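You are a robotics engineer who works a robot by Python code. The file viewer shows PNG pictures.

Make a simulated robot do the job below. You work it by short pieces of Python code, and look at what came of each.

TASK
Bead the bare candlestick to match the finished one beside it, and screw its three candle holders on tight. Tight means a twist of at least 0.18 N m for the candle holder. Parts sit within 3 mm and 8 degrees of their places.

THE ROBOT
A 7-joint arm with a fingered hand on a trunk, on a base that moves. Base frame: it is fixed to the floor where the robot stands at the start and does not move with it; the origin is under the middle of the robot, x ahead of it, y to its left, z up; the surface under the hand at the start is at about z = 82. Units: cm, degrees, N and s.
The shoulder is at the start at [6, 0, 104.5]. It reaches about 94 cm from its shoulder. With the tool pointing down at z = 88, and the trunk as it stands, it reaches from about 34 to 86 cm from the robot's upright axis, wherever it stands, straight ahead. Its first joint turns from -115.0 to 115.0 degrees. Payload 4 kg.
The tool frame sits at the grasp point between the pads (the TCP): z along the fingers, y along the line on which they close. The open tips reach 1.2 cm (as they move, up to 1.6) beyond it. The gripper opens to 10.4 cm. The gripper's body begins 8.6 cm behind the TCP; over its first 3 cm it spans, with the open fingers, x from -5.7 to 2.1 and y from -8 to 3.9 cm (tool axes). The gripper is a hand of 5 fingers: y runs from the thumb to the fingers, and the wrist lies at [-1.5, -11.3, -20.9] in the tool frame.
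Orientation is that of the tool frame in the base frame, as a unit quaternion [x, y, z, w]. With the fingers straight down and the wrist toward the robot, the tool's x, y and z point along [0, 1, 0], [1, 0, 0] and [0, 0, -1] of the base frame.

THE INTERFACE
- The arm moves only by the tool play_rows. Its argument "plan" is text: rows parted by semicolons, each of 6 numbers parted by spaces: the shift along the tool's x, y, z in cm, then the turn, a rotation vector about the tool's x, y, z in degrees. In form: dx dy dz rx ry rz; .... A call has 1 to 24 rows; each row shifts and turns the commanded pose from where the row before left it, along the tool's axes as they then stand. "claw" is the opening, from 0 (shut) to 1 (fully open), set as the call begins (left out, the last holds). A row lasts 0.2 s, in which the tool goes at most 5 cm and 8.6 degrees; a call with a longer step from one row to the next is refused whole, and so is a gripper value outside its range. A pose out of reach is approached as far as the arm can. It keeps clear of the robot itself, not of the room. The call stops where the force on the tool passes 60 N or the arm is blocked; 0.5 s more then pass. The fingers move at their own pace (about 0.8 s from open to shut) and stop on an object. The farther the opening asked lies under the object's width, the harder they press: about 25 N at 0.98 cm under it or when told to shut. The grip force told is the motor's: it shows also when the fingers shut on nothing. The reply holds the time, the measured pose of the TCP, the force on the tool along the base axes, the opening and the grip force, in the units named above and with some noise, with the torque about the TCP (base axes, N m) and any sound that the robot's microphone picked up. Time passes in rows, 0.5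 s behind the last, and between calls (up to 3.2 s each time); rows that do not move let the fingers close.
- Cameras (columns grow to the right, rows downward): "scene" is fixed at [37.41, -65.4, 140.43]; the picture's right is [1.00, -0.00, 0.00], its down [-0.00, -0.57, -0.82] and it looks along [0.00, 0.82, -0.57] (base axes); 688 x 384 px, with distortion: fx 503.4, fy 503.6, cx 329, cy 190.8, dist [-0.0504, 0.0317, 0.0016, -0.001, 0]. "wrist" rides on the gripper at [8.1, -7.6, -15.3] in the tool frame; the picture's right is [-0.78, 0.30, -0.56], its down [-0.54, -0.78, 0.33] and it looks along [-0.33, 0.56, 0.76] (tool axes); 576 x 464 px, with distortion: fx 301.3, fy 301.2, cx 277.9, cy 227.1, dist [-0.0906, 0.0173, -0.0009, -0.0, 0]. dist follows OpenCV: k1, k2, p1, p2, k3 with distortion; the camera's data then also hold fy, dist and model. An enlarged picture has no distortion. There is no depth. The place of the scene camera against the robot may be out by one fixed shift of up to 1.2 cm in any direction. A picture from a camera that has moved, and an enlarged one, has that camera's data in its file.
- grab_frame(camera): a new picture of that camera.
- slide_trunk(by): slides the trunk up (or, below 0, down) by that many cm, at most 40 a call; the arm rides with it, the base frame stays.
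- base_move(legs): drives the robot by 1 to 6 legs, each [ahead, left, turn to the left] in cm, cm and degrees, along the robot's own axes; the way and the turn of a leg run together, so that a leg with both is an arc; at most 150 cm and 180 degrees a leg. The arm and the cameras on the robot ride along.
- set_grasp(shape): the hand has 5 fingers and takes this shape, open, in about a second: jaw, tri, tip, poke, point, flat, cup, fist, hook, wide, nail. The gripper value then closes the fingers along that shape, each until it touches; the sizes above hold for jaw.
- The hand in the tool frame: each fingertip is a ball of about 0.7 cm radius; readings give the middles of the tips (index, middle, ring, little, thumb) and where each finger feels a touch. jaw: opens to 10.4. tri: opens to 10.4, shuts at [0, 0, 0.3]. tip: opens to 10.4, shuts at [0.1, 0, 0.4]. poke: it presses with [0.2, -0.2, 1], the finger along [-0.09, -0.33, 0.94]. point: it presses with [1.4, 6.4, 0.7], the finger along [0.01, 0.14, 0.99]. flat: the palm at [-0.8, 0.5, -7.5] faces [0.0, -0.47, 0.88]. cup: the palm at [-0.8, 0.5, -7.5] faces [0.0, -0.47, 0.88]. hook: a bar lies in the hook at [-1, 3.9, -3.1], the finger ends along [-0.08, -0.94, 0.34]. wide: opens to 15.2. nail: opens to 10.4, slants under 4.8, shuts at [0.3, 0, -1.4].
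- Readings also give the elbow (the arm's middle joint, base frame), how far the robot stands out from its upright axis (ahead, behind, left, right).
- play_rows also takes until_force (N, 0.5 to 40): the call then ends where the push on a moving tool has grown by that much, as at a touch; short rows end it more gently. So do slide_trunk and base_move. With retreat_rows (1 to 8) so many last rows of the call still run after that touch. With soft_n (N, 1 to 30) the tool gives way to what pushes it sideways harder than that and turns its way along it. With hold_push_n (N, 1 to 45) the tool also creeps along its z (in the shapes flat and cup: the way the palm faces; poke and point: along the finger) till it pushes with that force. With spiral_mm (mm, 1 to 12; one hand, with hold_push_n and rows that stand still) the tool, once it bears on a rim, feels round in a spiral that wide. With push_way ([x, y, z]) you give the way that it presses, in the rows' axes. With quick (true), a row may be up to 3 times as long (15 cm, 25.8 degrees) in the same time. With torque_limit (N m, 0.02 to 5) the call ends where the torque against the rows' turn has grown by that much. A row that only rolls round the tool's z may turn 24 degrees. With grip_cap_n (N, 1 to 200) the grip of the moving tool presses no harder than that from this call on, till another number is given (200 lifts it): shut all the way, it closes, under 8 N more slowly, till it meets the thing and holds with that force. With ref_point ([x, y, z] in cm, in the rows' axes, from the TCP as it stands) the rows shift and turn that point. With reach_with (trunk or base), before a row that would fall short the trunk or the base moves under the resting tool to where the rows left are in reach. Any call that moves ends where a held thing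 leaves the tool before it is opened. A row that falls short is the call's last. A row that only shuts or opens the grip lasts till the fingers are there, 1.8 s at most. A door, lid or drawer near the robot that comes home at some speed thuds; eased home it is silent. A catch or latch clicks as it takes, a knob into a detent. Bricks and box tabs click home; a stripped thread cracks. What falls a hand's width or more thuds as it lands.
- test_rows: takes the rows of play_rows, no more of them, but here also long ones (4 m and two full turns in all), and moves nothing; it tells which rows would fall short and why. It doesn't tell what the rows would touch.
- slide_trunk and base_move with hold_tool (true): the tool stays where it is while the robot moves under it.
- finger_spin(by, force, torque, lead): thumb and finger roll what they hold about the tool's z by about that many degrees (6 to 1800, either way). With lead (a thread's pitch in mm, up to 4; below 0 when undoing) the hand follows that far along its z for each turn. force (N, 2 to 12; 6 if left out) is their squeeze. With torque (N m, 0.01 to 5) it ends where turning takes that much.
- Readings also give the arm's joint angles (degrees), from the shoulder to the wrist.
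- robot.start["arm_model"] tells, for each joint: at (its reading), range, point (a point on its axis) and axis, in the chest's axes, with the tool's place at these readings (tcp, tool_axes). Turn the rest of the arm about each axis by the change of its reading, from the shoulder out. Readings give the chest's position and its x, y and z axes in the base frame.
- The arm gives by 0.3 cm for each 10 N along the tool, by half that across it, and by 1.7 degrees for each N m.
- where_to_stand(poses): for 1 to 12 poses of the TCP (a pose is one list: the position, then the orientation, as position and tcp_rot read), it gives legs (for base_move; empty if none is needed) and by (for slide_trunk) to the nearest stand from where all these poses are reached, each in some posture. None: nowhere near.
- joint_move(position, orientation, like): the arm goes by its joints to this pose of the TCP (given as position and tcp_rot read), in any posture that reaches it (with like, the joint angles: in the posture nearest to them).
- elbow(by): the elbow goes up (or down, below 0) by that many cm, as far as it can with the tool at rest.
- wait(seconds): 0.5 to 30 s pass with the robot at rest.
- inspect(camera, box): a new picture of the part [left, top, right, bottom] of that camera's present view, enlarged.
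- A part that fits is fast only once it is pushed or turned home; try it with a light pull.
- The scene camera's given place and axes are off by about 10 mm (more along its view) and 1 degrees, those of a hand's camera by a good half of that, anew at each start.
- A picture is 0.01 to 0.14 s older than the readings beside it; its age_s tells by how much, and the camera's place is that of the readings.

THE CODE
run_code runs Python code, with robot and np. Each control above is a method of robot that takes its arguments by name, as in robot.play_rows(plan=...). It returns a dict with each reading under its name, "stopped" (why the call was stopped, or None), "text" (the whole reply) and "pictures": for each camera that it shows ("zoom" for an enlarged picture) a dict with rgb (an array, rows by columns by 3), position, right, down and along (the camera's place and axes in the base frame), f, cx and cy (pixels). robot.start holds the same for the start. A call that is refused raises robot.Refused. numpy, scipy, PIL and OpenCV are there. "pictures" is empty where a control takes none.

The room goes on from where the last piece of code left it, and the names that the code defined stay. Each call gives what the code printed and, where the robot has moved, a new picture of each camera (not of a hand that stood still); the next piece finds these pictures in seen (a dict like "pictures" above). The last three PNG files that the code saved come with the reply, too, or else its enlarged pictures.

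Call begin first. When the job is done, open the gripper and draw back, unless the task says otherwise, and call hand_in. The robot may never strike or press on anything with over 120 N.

Request:
begin()

```text
The code runs in /workdir/runs/start0.
clock: 0.0
position: [48.05, -0.94, 114.51]
tcp_rot: [0.707, 0.707, 0.0, 0.0]
force: [-0.6, 0.6, -0.2]
wrist_torque: [0.02, -0.01, -0.02]
width: 10.37
finger_force: 0.0
shape: jaw
fingertips: [[0.63, 5.76, 0.34], [-1.06, 5.92, 0.38], [-2.83, 5.84, 0.03], [-4.38, 5.75, -1.82], [-0.03, -5.93, 0.18]]
joint angles: [2.7, -6.7, -1.8, 102.9, 3.5, 47.0, -6.1]
elbow: [2.06, 0.23, 139.28]
trunk travel left (down, up): [-62.5, 36.5]
robot x, y, heading: [0.33, -0.21, 0.1]
stands out: [55.6, 27.6, 27.6, 27.6]
chest position: [0.16, 0.08, 104.5]
chest axes: [[1.0, 0.0, -0.0006], [0.0, 1.0, -0.0006], [0.0006, 0.0006, 1.0]]
at 0 s; pictures: scene, wrist
```

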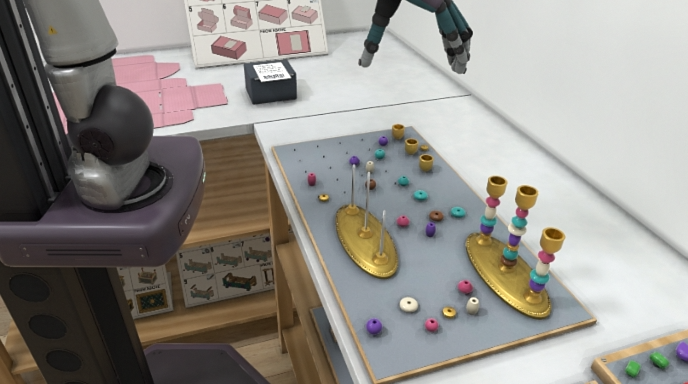

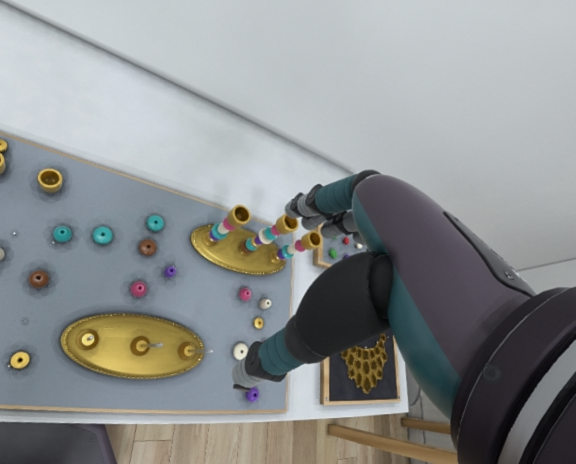

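```python
import json
print(robot.start.keys())
print(robot.start['arm_model'])
from PIL import Image
def save(p,name,scale=1):
    im=Image.fromarray(np.asarray(p['rgb']).astype(np.uint8))
    if scale!=1: im=im.resize((int(im.width*scale),int(im.height*scale)),Image.LANCZOS)
    im.save(name)
for k,v in robot.start['pictures'].items():
    print(k,{a:b for a,b in v.items() if a!='rgb'})
r=robot.inspect(camera='scene',box=[450,165,600,325]); z=r['pictures']['zoom']; print({a:b for a,b in z.items() if a!='rgb'}, z['rgb'].shape); save(z,'a.png')
r=robot.inspect(camera='scene',box=[290,110,480,250]); z=r['pictures']['zoom']; save(z,'b.png')
r=robot.inspect(camera='scene',box=[320,210,510,350]); z=r['pictures']['zoom']; save(z,'c.png')
print(r['text'])
```

```text
dict_keys(['stopped', 'text', 'clock', 'position', 'tcp_rot', 'force', 'wrist_torque', 'width', 'finger_force', 'shape', 'fingertips', 'joint angles', 'elbow', 'trunk travel left (down, up)', 'robot x, y, heading', 'stands out', 'chest position', 'chest axes', 'pictures', 'arm_model'])
{'at': [2.67, -6.75, -1.84, 102.86, 3.47, 47.03, -6.1], 'range': [[-112.0, 112.0], [-18.0, 155.0], [-147.0, 147.0], [2.0, 152.0], [-164.0, 164.0], [-115.0, 115.0], [-172.0, 172.0]], 'point': [[5.94, -0.06, -9.99], [5.93, -0.06, 0.01], [4.7, -0.01, 10.44], [1.8, 0.11, 34.77], [12.91, -0.76, 33.58], [36.5, -2.61, 31.06], [40.72, -2.6, 25.47]], 'axis': [[0.0006, 0.0006, -1.0], [0.0466, 0.9989, 0.0006], [-0.118, 0.0049, 0.993], [0.0785, 0.9969, 0.0044], [0.9913, -0.0776, -0.106], [0.0847, 0.9943, 0.0645], [0.6023, 0.0005, -0.7982]], 'slides': [False, False, False, False, False, False, False], 'tcp': [47.86, -1.09, 10.15], 'tool_axes': [[-0.0001, 1.0, 0.0005], [1.0, 0.0001, 0.0006], [0.0006, 0.0005, -1.0]]}
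scene {'position': array([ 37.41, -65.4 , 140.43]), 'right': array([ 1.    , -0.0042,  0.    ]), 'down': array([-0.0024, -0.5696, -0.8219]), 'along': array([ 0.0035,  0.8219, -0.5696]), 'f': 503.4, 'cx': 329.0, 'cy': 190.8, 'fy': 503.6, 'dist': array([-0.0504,  0.0317,  0.0016, -0.001 ,  0.    ]), 'model': 'radial', 'age_s': 0.058}
wrist {'position': array([ 40.39,   7.08, 130.01]), 'right': array([ 0.2957, -0.7762,  0.5569]), 'down': array([-0.7777, -0.5342, -0.3316]), 'along': array([ 0.5549, -0.335 , -0.7615]), 'f': 301.3, 'cx': 277.9, 'cy': 227.1, 'fy': 301.2, 'dist': array([-0.0906,  0.0173, -0.0009, -0.    ,  0.    ]), 'model': 'radial', 'age_s': 0.022}
{'position': array([ 37.41, -65.4 , 140.43]), 'right': array([ 1.    , -0.0042,  0.    ]), 'down': array([-0.0024, -0.5696, -0.8219]), 'along': array([ 0.0035,  0.8219, -0.5696]), 'f': 1186.2, 'cx': -123.4, 'cy': 62.2, 'age_s': 0.058} (382, 688, 3)
2.70 times; it has an f, cx and cy of its own
at 0 s; pictures: a.png, b.png, c.png
```

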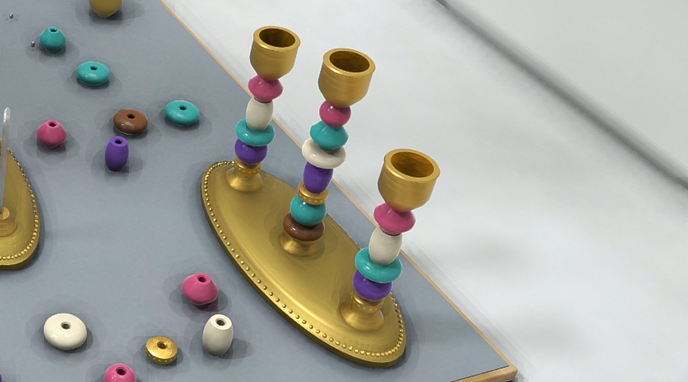

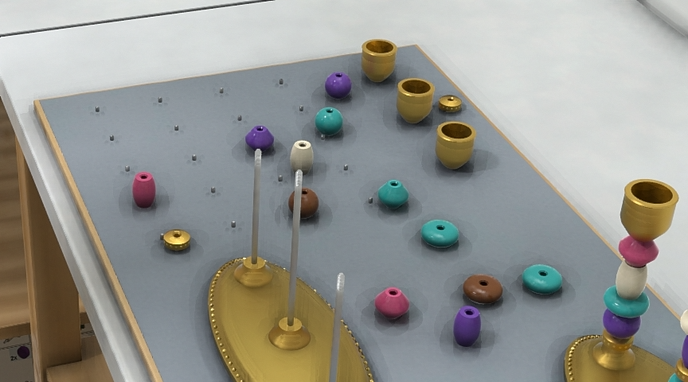

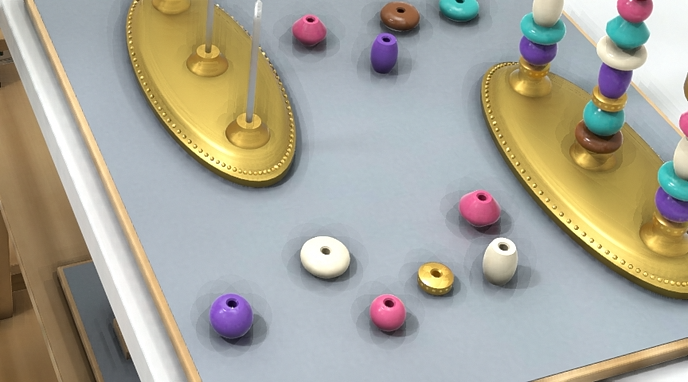

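```python
r=robot.inspect(camera='scene',box=[470,170,545,275]); z=r['pictures']['zoom']; save(z,'a.png',1.5);print(r['text'],z['rgb'].shape)
r=robot.inspect(camera='scene',box=[510,220,580,315]); z=r['pictures']['zoom']; save(z,'b.png',1.5)
r=robot.inspect(camera='wrist',box=[190,190,330,290]); z=r['pictures']['zoom']; save(z,'c.png',1.5);print(r['text'],z['rgb'].shape)
```

```text
3.61 times; it has an f, cx and cy of its own (382, 688, 3)
4.07 times; it has an f, cx and cy of its own (461, 576, 3)
at 0 s; pictures: a.png, b.png, c.png
```

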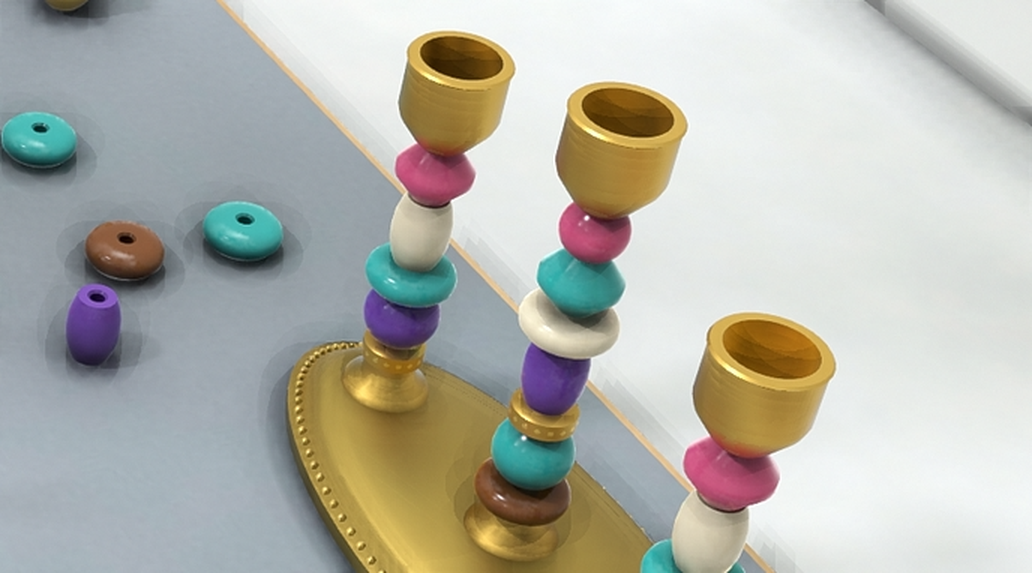

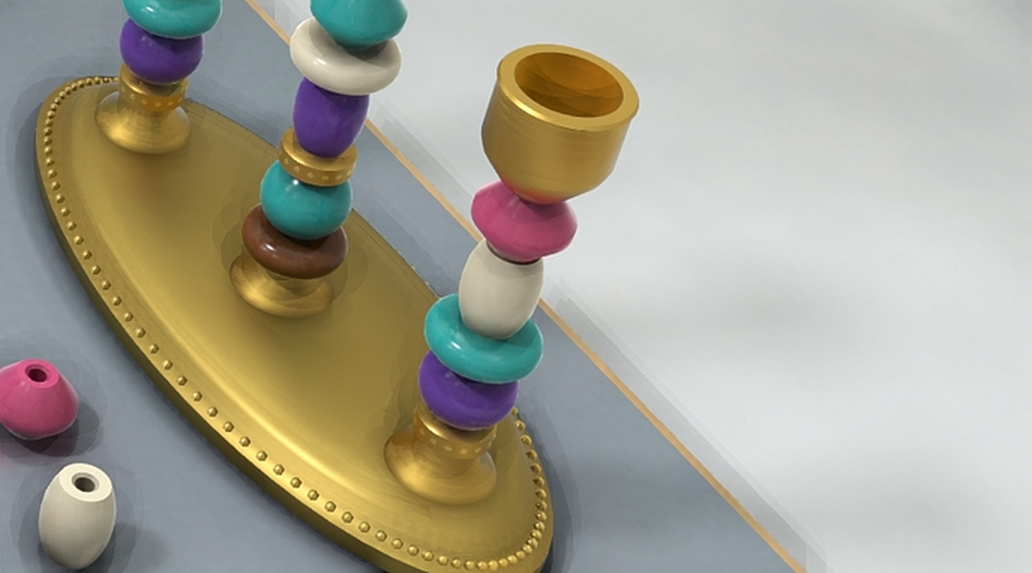

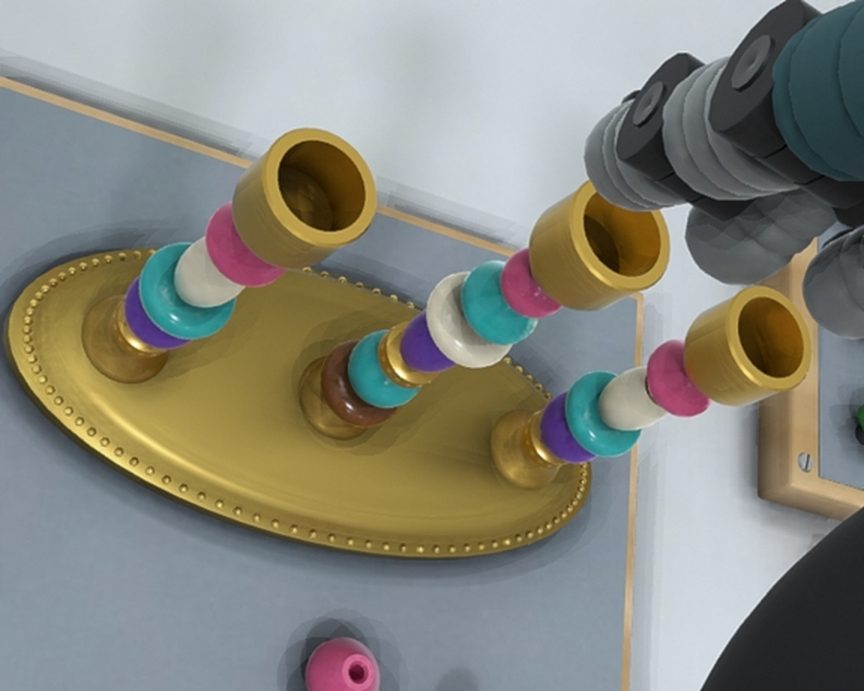

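```python
import time, cv2, pickle
from scipy.spatial.transform import Rotation as Rot
np.set_printoptions(precision=3,suppress=True,linewidth=160)
S=robot.start
print(S['position'],S['tcp_rot'],S['fingertips'])
def ray(p,u,v):
    f=p['f'];fy=p.get('fy',f)
    if 'dist' in p and p['dist'] is not None:
        K=np.array([[f,0,p['cx']],[0,fy,p['cy']],[0,0,1]])
        x,y=cv2.undistortPoints(np.array([[[u,v]]],float),K,np.array(p['dist']))[0,0]
    else: x,y=(u-p['cx'])/f,(v-p['cy'])/fy
    d=x*np.array(p['right'])+y*np.array(p['down'])+np.array(p['along'])
    return np.array(p['position']),d/np.linalg.norm(d)
def onz(p,u,v,z):
    o,d=ray(p,u,v); return o+d*(z-o[2])/d[2]
def tri(rays):
    A=np.zeros((3,3));b=np.zeros(3)
    for o,d in rays:
        M=np.eye(3)-np.outer(d,d);A+=M;b+=M@o
    X=np.linalg.solve(A,b)
    return X,[np.linalg.norm(np.cross(X-o,d)) for o,d in rays]
sc=S['pictures']['scene'];wr=S['pictures']['wrist']
for n,a,b in [('rodL base',(352,205),(88,340)),('rodM base',(366,230),(141,346)),('rodR base',(381,256),(187,350)),('rodR top',(384,211),(212,351)),('rodM top',(369,172),(161,345)),('rodL top',(353,166),(92,337)),('ivory disc',(408,302),(240,351)),('gold',(324,196),(19,360)),('cup',(426,158),(49,178)),('mcupL',(497,181),(240,214)),('mcupM',(527,190),(290,223)),('mcupR',(554,234),(314,239))]:
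    print(n,*tri([ray(sc,*a),ray(wr,*b)]))
r=robot.inspect(camera='scene',box=[285,135,385,200]); z=r['pictures']['zoom']; save(z,'a.png',1.5);print(r['text'],z['rgb'].shape)
r=robot.inspect(camera='scene',box=[365,118,455,190]); z=r['pictures']['zoom']; save(z,'b.png',1.5)
r=robot.inspect(camera='wrist',box=[55,290,225,400]); z=r['pictures']['zoom']; save(z,'c.png',1.5)
print(r.keys())
```

```text
[48.05, -0.94, 114.51] [0.707, 0.707, 0.0, 0.0] [[0.63, 5.76, 0.34], [-1.06, 5.92, 0.38], [-2.83, 5.84, 0.03], [-4.38, 5.75, -1.82], [-0.03, -5.93, 0.18]]
rodL base [41.951  6.03  87.878] [np.float64(0.1847354106795332), np.float64(0.18473541067953583)]
rodM base [43.956  0.093 87.046] [np.float64(0.06977968636309861), np.float64(0.06977968636310475)]
rodR base [45.947 -5.824 86.561] [np.float64(0.04066260548669437), np.float64(0.040662605486705375)]
rodR top [45.827 -5.903 95.539] [np.float64(0.015814240654832237), np.float64(0.01581424065483326)]
rodM top [43.882  0.285 98.433] [np.float64(0.004837497219351598), np.float64(0.004837497219356491)]
rodL top [41.953  6.064 95.942] [np.float64(0.226608488636255), np.float64(0.22660848863625688)]
ivory disc [ 49.238 -14.176  85.048] [np.float64(0.003243794804332916), np.float64(0.0032437948043379057)]
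gold [37.152 11.145 86.172] [np.float64(0.34920233840862885), np.float64(0.34920233840862747)]
cup [56.928 20.772 88.539] [np.float64(0.26939583471977685), np.float64(0.26939583471975226)]
mcupL [63.004 -1.483 97.565] [np.float64(0.5957371918377677), np.float64(0.5957371918377545)]
mcupM [ 64.899  -7.75  100.069] [np.float64(0.7693096113502575), np.float64(0.7693096113502751)]
mcupR [ 67.208 -13.971  97.241] [np.float64(0.7148629562723416), np.float64(0.7148629562723815)]
5.87 times; it has an f, cx and cy of its own (382, 688, 3)
dict_keys(['stopped', 'text', '3.06 times; it has an f, cx and cy of its own', 'pictures'])
at 0 s; pictures: a.png, b.png, c.png
```

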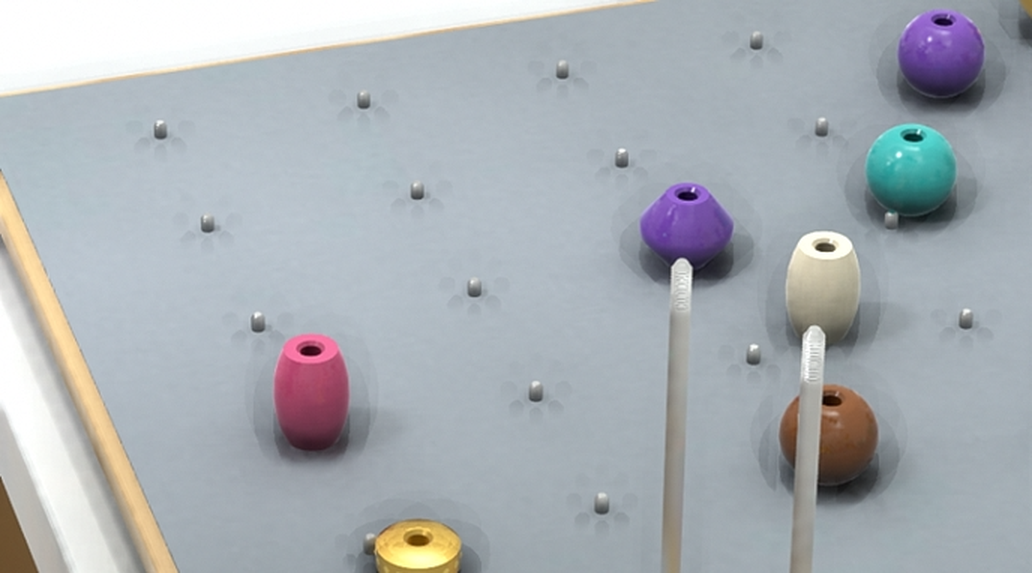

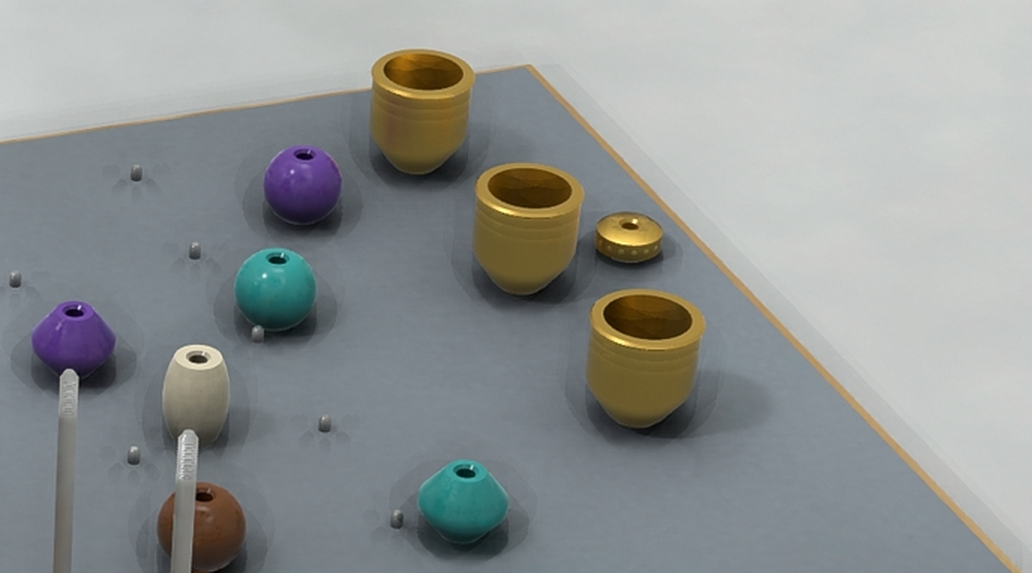

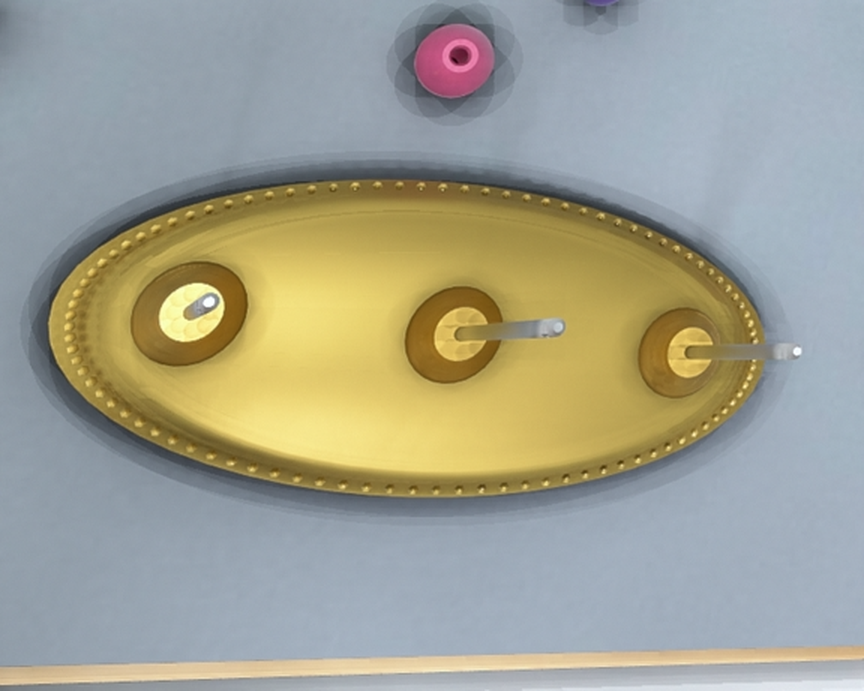

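```python
LOG=[]
def show(r,keys=('clock','position','tcp_rot','force','wrist_torque','width','finger_force','stopped')):
    print({k:r.get(k) for k in keys})
for i in range(5):
    r=robot.wait(seconds=0.5); show(r)
print(r['text'])
r=robot.set_grasp(shape='tip'); print(r['text'])
r=robot.play_rows(plan='0 0 0 0 0 0;0 0 0 0 0 0;0 0 0 0 0 0',claw=0.2); print(r['text'])
print(r['pictures'].keys())
```

```text
{'clock': 0.5, 'position': [48.03, -0.97, 114.47], 'tcp_rot': [0.707, 0.707, -0.001, 0.0], 'force': [1.1, 0.6, 0.5], 'wrist_torque': [0.03, 0.02, 0.03], 'width': 10.37, 'finger_force': 0.0, 'stopped': None}
{'clock': 1.0, 'position': [48.02, -0.97, 114.47], 'tcp_rot': [0.707, 0.707, -0.001, 0.0], 'force': [-0.3, 0.9, 0.1], 'wrist_torque': [-0.02, 0.0, 0.03], 'width': 10.37, 'finger_force': 0.0, 'stopped': None}
{'clock': 1.5, 'position': [48.03, -0.97, 114.47], 'tcp_rot': [0.707, 0.707, -0.001, 0.0], 'force': [0.5, -0.1, -0.6], 'wrist_torque': [0.04, 0.03, -0.02], 'width': 10.37, 'finger_force': 0.0, 'stopped': None}
{'clock': 2.0, 'position': [48.03, -0.97, 114.47], 'tcp_rot': [0.707, 0.707, -0.001, 0.0], 'force': [0.5, -0.7, 0.5], 'wrist_torque': [-0.01, 0.0, -0.01], 'width': 10.37, 'finger_force': 0.1, 'stopped': None}
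{'clock': 2.5, 'position': [48.03, -0.97, 114.47], 'tcp_rot': [0.707, 0.707, -0.001, 0.0], 'force': [-0.2, -0.1, -0.2], 'wrist_torque': [-0.02, 0.0, 0.0], 'width': 10.37, 'finger_force': 0.1, 'stopped': None}
clock: 2.5
position: [48.03, -0.97, 114.47]
tcp_rot: [0.707, 0.707, -0.001, 0.0]
force: [-0.2, -0.1, -0.2]
mean force: [-0.44, -0.18, 0.14]
wrist_torque: [-0.02, 0.0, 0.0]
width: 10.37
finger_force: 0.1
shape: jaw
fingertips: [[0.63, 5.76, 0.34], [-1.06, 5.92, 0.38], [-2.83, 5.84, 0.03], [-4.38, 5.75, -1.82], [-0.03, -5.93, 0.18]]
joint angles: [2.7, -6.8, -1.9, 102.9, 3.5, 47.0, -6.1]
elbow: [2.06, 0.23, 139.28]
trunk travel left (down, up): [-62.5, 36.5]
robot x, y, heading: [0.33, -0.21, 0.1]
stands out: [55.6, 27.6, 27.6, 27.6]
chest position: [0.15, 0.08, 104.5]
chest axes: [[1.0, 0.0, -0.0006], [0.0, 1.0, -0.0006], [0.0006, 0.0006, 1.0]]
clock: 3.5
position: [48.02, -0.97, 114.47]
tcp_rot: [0.707, 0.707, -0.001, 0.0]
force: [0.3, -0.4, -0.1]
wrist_torque: [0.0, 0.0, 0.0]
width: 9.74
finger_force: 0.0
shape: tip
fingertips: [[-0.03, 5.81, 0.19], [-0.84, -0.43, -4.47], [-2.48, -0.85, -5.33], [-3.66, -0.91, -5.65], [-0.03, -5.93, 0.18]]
joint angles: [2.7, -6.8, -1.9, 102.9, 3.4, 47.0, -6.1]
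elbow: [2.06, 0.23, 139.28]
trunk travel left (down, up): [-62.5, 36.5]
robot x, y, heading: [0.33, -0.21, 0.1]
stands out: [54.7, 27.6, 27.6, 27.6]
chest position: [0.15, 0.08, 104.5]
chest axes: [[1.0, 0.0, -0.0006], [0.0, 1.0, -0.0006], [0.0006, 0.0006, 1.0]]
clock: 6.4
position: [48.02, -0.97, 114.47]
tcp_rot: [0.707, 0.707, -0.001, 0.0]
force: [0.2, 0.1, -0.5]
mean force: [0.04, -0.09, -0.04]
wrist_torque: [0.01, 0.01, 0.03]
width: 2.16
finger_force: 0.1
shape: tip
fingertips: [[-0.03, 1.67, 0.4], [-0.95, -0.43, -4.73], [-2.47, -0.67, -5.57], [-3.68, -0.95, -6.19], [-0.04, -1.82, 0.3]]
joint angles: [2.7, -6.8, -1.9, 102.9, 3.5, 47.0, -6.2]
elbow: [2.06, 0.23, 139.28]
joints allow a turn about the tool's z of: [130.0, -120.0]
trunk travel left (down, up): [-62.5, 36.5]
robot x, y, heading: [0.33, -0.21, 0.1]
stands out: [52.3, 27.6, 27.6, 27.6]
chest position: [0.16, 0.08, 104.5]
chest axes: [[1.0, 0.0, -0.0006], [0.0, 1.0, -0.0006], [0.0006, 0.0006, 1.0]]
dict_keys([])
at 6 s; pictures: scene, wrist
```

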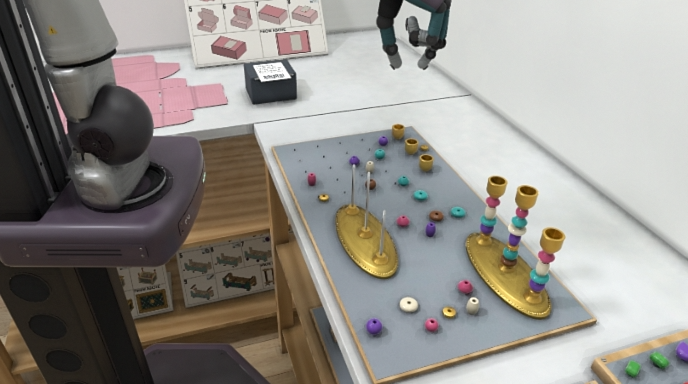

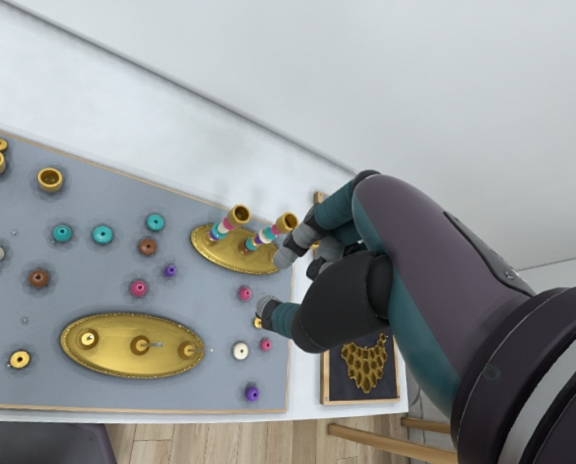

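```python
Z3='0 0 0 0 0 0;0 0 0 0 0 0;0 0 0 0 0 0'
def pair(name):
    a=robot.inspect(camera='scene',box=[360,0,480,80])['pictures']['zoom']['rgb']
    b=robot.inspect(camera='wrist',box=[220,190,380,360])['pictures']['zoom']['rgb']
    H=max(a.shape[0],b.shape[0])
    im=np.zeros((H,a.shape[1]+b.shape[1],3),np.uint8); im[:a.shape[0],:a.shape[1]]=a; im[:b.shape[0],a.shape[1]:]=b
    Image.fromarray(im).save(name)
pair('a.png')
for s,n in (('nail','b.png'),('tri','c.png')):
    r=robot.set_grasp(shape=s); print(s,r['width'],r['fingertips'])
    r=robot.play_rows(plan=Z3,claw=0.2); print(s,r['width'],r['fingertips'])
    pair(n)
```

```text
nail 9.75 [[-0.03, 5.81, 0.17], [-0.95, -0.43, -4.73], [-2.47, -0.67, -5.57], [-3.68, -0.95, -6.19], [-0.04, -5.84, 0.17]]
nail 2.0 [[0.14, 1.66, -1.33], [-0.75, -0.38, -4.68], [-2.47, -0.67, -5.57], [-3.71, -0.81, -6.15], [0.19, -1.79, -1.5]]
tri 9.56 [[0.72, 5.29, 0.53], [-0.98, 5.46, 0.32], [-2.47, -0.67, -5.57], [-3.71, -0.81, -6.15], [0.2, -5.85, 0.21]]
tri 2.05 [[0.79, 1.69, 0.35], [-0.92, 1.69, 0.35], [-2.47, -0.67, -5.57], [-3.71, -0.81, -6.15], [-0.08, -1.86, 0.28]]
at 13 s; pictures: scene, wrist, a.png, b.png, c.png
```

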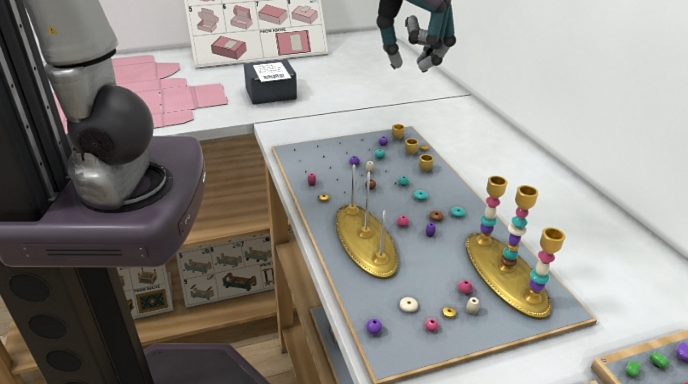

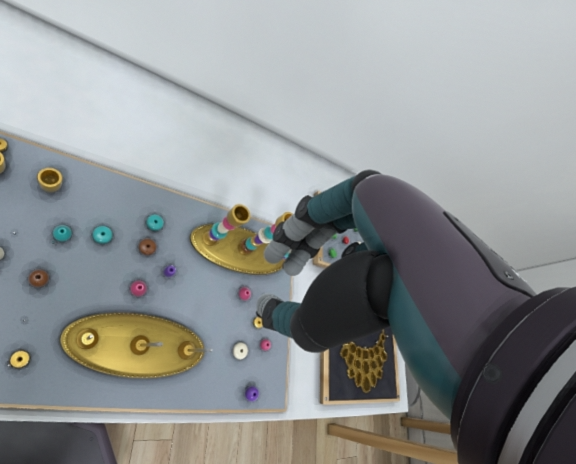

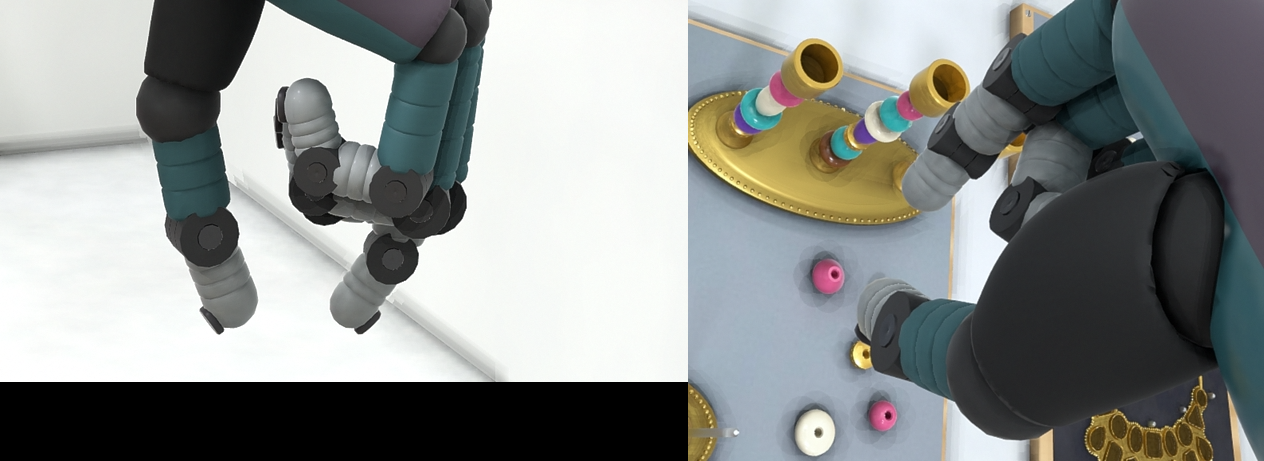

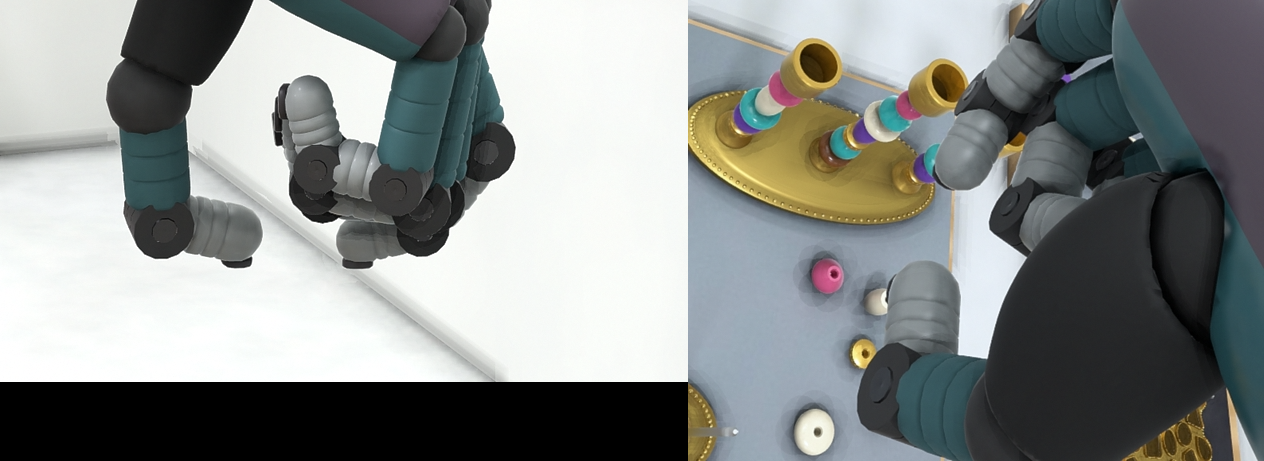

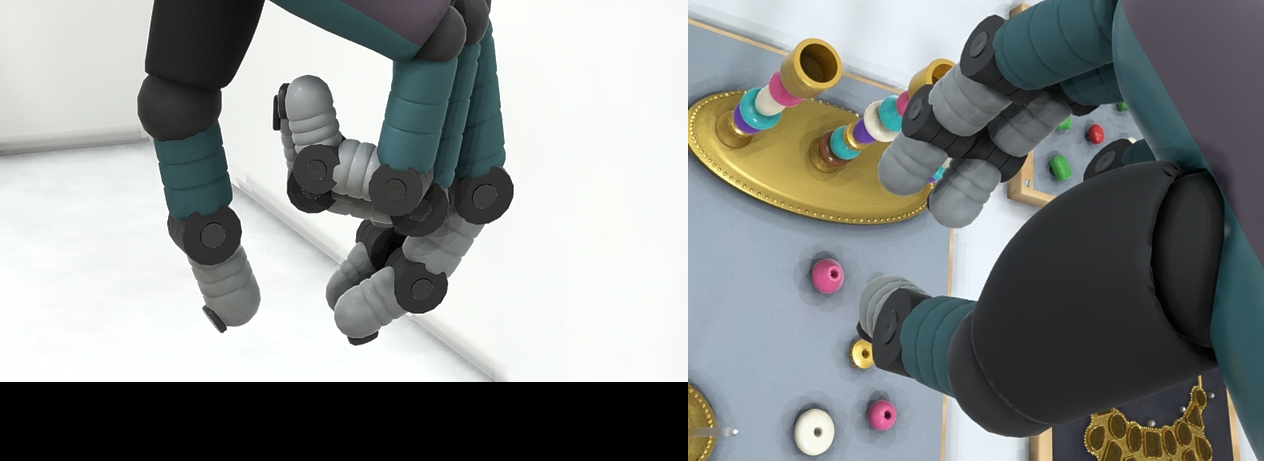

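```python
R0=np.array([[0,1,0],[1,0,0],[0,0,-1.]])  # columns = tool axes in base
def Ryaw(a): return Rot.from_euler('z',a,degrees=True).as_matrix()@R0
LAST=[r]
def upd(r):
    if 'position' in r: LAST[0]=r
    return r
def cur():
    r=LAST[0]; return np.array(r['position'],float),Rot.from_quat(r['tcp_rot']).as_matrix()
def fmt(rows): return ';'.join(' '.join('%.4f'%x for x in row) for row in rows)
def rows_to(p0,Ra,p1,Rb,step=3.0,astep=7.0,ease=True):
    rv=Rot.from_matrix(Ra.T@Rb).as_rotvec(); ang=np.degrees(np.linalg.norm(rv))
    n=int(max(1,np.ceil(np.linalg.norm(p1-p0)/step),np.ceil(ang/astep)))
    w=np.ones(n)
    if ease and n>=2:
        w=np.array([0.5]+[1]*(n-1)+[0.5])
    s=np.concatenate([[0],np.cumsum(w)/w.sum()])
    rows=[]
    for i in range(len(w)):
        Ri=Ra@Rot.from_rotvec(rv*s[i]).as_matrix()
        rows.append(list(Ri.T@((p1-p0)*(s[i+1]-s[i])))+list(np.degrees(rv*(s[i+1]-s[i]))))
    return rows
def play(rows,**kw):
    r=None
    for i in range(0,len(rows),24):
        r=upd(robot.play_rows(plan=fmt(rows[i:i+24]),**kw))
        if r['stopped']: print('STOPPED:',r['stopped']); break
    return r
ZR=[0,0,0,0,0,0]
def goto(p,R=None,step=3.0,astep=7.0,still=1,**kw):
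    p0,Ra=cur()
    if R is None: R=Ra
    if np.isscalar(R): R=Ryaw(R)
    return play(rows_to(p0,Ra,np.array(p,float),R,step,astep)+[ZR]*still,**kw)
def err(p,R):
    if np.isscalar(R): R=Ryaw(R)
    p0,Ra=cur(); return np.array(p)-p0,np.degrees(Rot.from_matrix(R@Ra.T).as_rotvec())
upd(robot.wait(seconds=0.5))
t=time.time()
r=goto([45,12,108],0); print(err([45,12,108],0),time.time()-t); print(r['text'])
t=time.time();g=robot.grab_frame(camera='wrist');print(time.time()-t,g.keys()); print({a:b for a,b in g['pictures']['wrist'].items() if a!='rgb'})
t=time.time();g=robot.inspect(camera='wrist',box=[100,100,200,180]);print(time.time()-t)
print({a:b for a,b in g['pictures']['zoom'].items() if a!='rgb'})
for i in range(3):
    r=upd(robot.wait(seconds=0.5)); show(r)
```

```text
(array([ 0.25,  0.05, -0.21]), array([0.081, 0.081, 0.   ])) 0.8938360214233398
clock: 15.1
position: [44.75, 11.95, 108.21]
tcp_rot: [0.707, 0.707, 0.0, 0.001]
force: [-0.5, -0.7, 0.8]
wrist_torque: [0.02, 0.0, -0.02]
width: 2.05
finger_force: 0.0
shape: tri
fingertips: [[0.79, 1.69, 0.35], [-0.92, 1.69, 0.35], [-2.47, -0.67, -5.57], [-3.71, -0.81, -6.15], [-0.08, -1.86, 0.28]]
joint angles: [-2.2, -7.3, 16.9, 113.7, -15.4, 39.1, 28.7]
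elbow: [1.61, -0.17, 139.16]
joints allow a turn about the tool's z of: [140.0, -180.0]
trunk travel left (down, up): [-62.5, 36.5]
robot x, y, heading: [0.33, -0.21, 0.1]
stands out: [50.4, 27.6, 27.6, 27.6]
chest position: [0.15, 0.12, 104.5]
chest axes: [[1.0, 0.0, -0.0006], [0.0, 1.0, -0.0009], [0.0006, 0.0009, 1.0]]
0.6605515480041504 dict_keys(['stopped', 'text', 'taken', 'pictures'])
{'position': array([ 37.13,  20.13, 123.47]), 'right': array([ 0.295, -0.776,  0.558]), 'down': array([-0.778, -0.534, -0.331]), 'along': array([ 0.554, -0.337, -0.761]), 'f': 301.3, 'cx': 277.9, 'cy': 227.1, 'fy': 301.2, 'dist': array([-0.091,  0.017, -0.001, -0.   ,  0.   ]), 'model': 'radial', 'age_s': 0.018}
0.5180099010467529
{'position': array([ 37.13,  20.13, 123.47]), 'right': array([ 0.295, -0.776,  0.558]), 'down': array([-0.778, -0.534, -0.331]), 'along': array([ 0.554, -0.337, -0.761]), 'f': 1609.2, 'cx': 995.3, 'cy': 712.2, 'age_s': 0.018}
{'clock': 15.6, 'position': [44.74, 11.93, 108.19], 'tcp_rot': [0.707, 0.707, -0.001, 0.0], 'force': [0.5, 0.3, 1.2], 'wrist_torque': [0.01, -0.01, 0.02], 'width': 2.05, 'finger_force': 0.1, 'stopped': None}
{'clock': 16.1, 'position': [44.74, 11.92, 108.2], 'tcp_rot': [0.707, 0.707, -0.001, 0.0], 'force': [0.2, -0.4, -0.1], 'wrist_torque': [0.0, 0.0, 0.01], 'width': 2.05, 'finger_force': 0.1, 'stopped': None}
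{'clock': 16.6, 'position': [44.74, 11.92, 108.2], 'tcp_rot': [0.707, 0.707, -0.001, 0.0], 'force': [0.1, 0.3, -0.5], 'wrist_torque': [0.02, 0.01, 0.0], 'width': 2.05, 'finger_force': 0.0, 'stopped': None}
at 17 s; pictures: scene, wrist, 033_zoom.png
```

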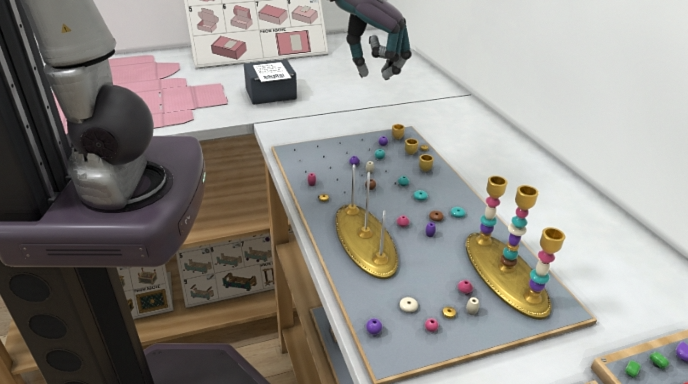

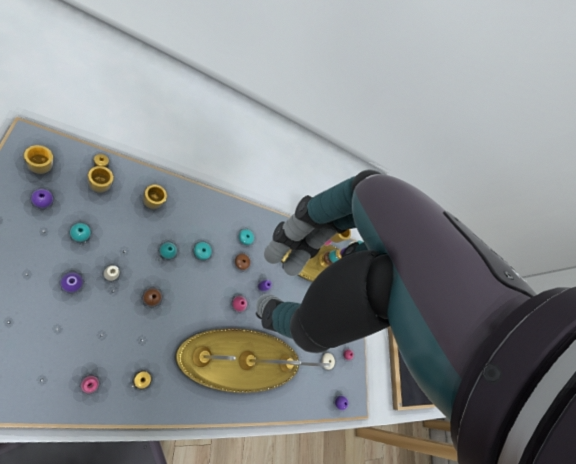

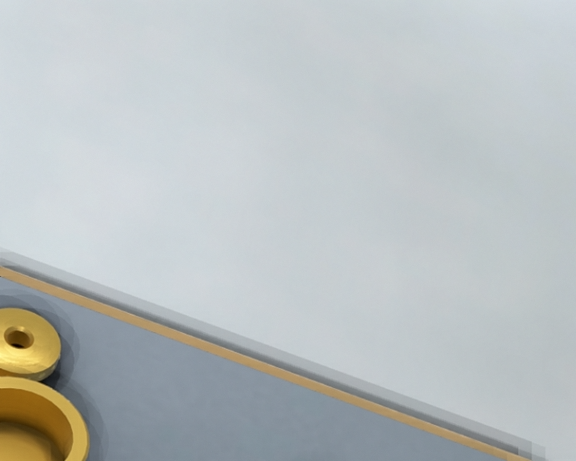

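```python
def camR(p): 
    M=np.array([p['right'],p['down'],p['along']]).T
    U,_,Vt=np.linalg.svd(M); return U@Vt
def mosaic(cam,boxes,F):
    zs=[robot.inspect(camera=cam,box=[int(x) for x in b])['pictures']['zoom'] for b in boxes]
    W,H=(576,464) if cam=='wrist' else (688,384)
    f0,cx0,cy0=(301.3,277.9,227.1) if cam=='wrist' else (503.4,329,190.8)
    s=F/f0; W2,H2=int(W*s*1.12),int(H*s*1.12); cx,cy=cx0*s*1.12,cy0*s*1.12
    out=np.zeros((H2,W2,3),np.uint8)
    for z in zs:
        k=F/z['f']; M=np.array([[k,0,cx-k*z['cx']],[0,k,cy-k*z['cy']]])
        im=cv2.warpAffine(z['rgb'],M,(W2,H2),flags=cv2.INTER_LINEAR)
        m=cv2.warpAffine(np.full(z['rgb'].shape[:2],255,np.uint8),M,(W2,H2),flags=cv2.INTER_LINEAR)==255
        out[m]=im[m]
    z=zs[-1]
    return dict(rgb=out,f=F,cx=cx,cy=cy,position=np.array(z['position']),right=z['right'],down=z['down'],along=z['along'])
WB=[[x,y,x+150,y+120] for x in (0,140,280) for y in (10,120,232,343)]
VIEWS=[]
def survey(p,R):
    r=goto(p,R,still=2); r=upd(robot.wait(seconds=0.6))
    m=mosaic('wrist',WB,1100.); m['tcp']=cur(); m['joints']=r['joint angles']; VIEWS.append(m)
    print(len(VIEWS)-1,r['position'],r['tcp_rot'],r['joint angles'],r['robot x, y, heading'],r['chest position'])
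    return m
survey([45,12,108],0)
survey([50,15,104],0)
survey([50,-8,106],0)
survey([50,0,108],35)
survey([50,15,105],70)
survey([50,8,107],-45)
Image.fromarray(VIEWS[-1]['rgb']).resize((1178,948)).save('a.png')
Image.fromarray(VIEWS[-2]['rgb']).resize((1178,948)).save('b.png')
Image.fromarray(VIEWS[2]['rgb']).resize((1178,948)).save('c.png')
```

```text
0 [44.99, 12.06, 107.91] [0.707, 0.707, -0.001, 0.0] [-2.2, -6.6, 17.1, 113.6, -15.9, 38.6, 29.1] [0.33, -0.21, 0.1] [0.15, 0.11, 104.5]
1 [50.04, 14.87, 104.14] [0.707, 0.708, 0.005, 0.001] [-3.6, 5.3, 19.5, 109.2, -27.8, 33.5, 41.6] [0.33, -0.21, 0.1] [0.18, 0.12, 104.5]
2 [50.05, -7.79, 106.07] [0.707, 0.707, -0.002, -0.001] [19.1, 2.2, 3.2, 108.6, 16.6, 34.5, -26.9] [0.33, -0.21, 0.1] [0.18, 0.06, 104.5]
3 [50.29, -0.08, 107.93] [0.464, 0.886, 0.001, 0.0] [19.0, 5.1, 7.1, 102.4, 33.7, 50.5, -63.5] [0.33, -0.21, 0.1] [0.19, 0.07, 104.5]
4 [49.83, 14.84, 104.97] [0.171, 0.985, 0.0, -0.002] [9.8, 15.2, 17.7, 96.3, 34.6, 56.6, -79.8] [0.33, -0.21, 0.1] [0.21, 0.1, 104.5]
5 [49.91, 8.26, 106.96] [0.924, 0.383, -0.002, 0.0] [-13.1, 8.0, 11.5, 100.9, -41.0, 63.3, 85.7] [0.33, -0.21, 0.1] [0.19, 0.12, 104.5]
at 34 s; pictures: scene, wrist, a.png, b.png, c.png
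```

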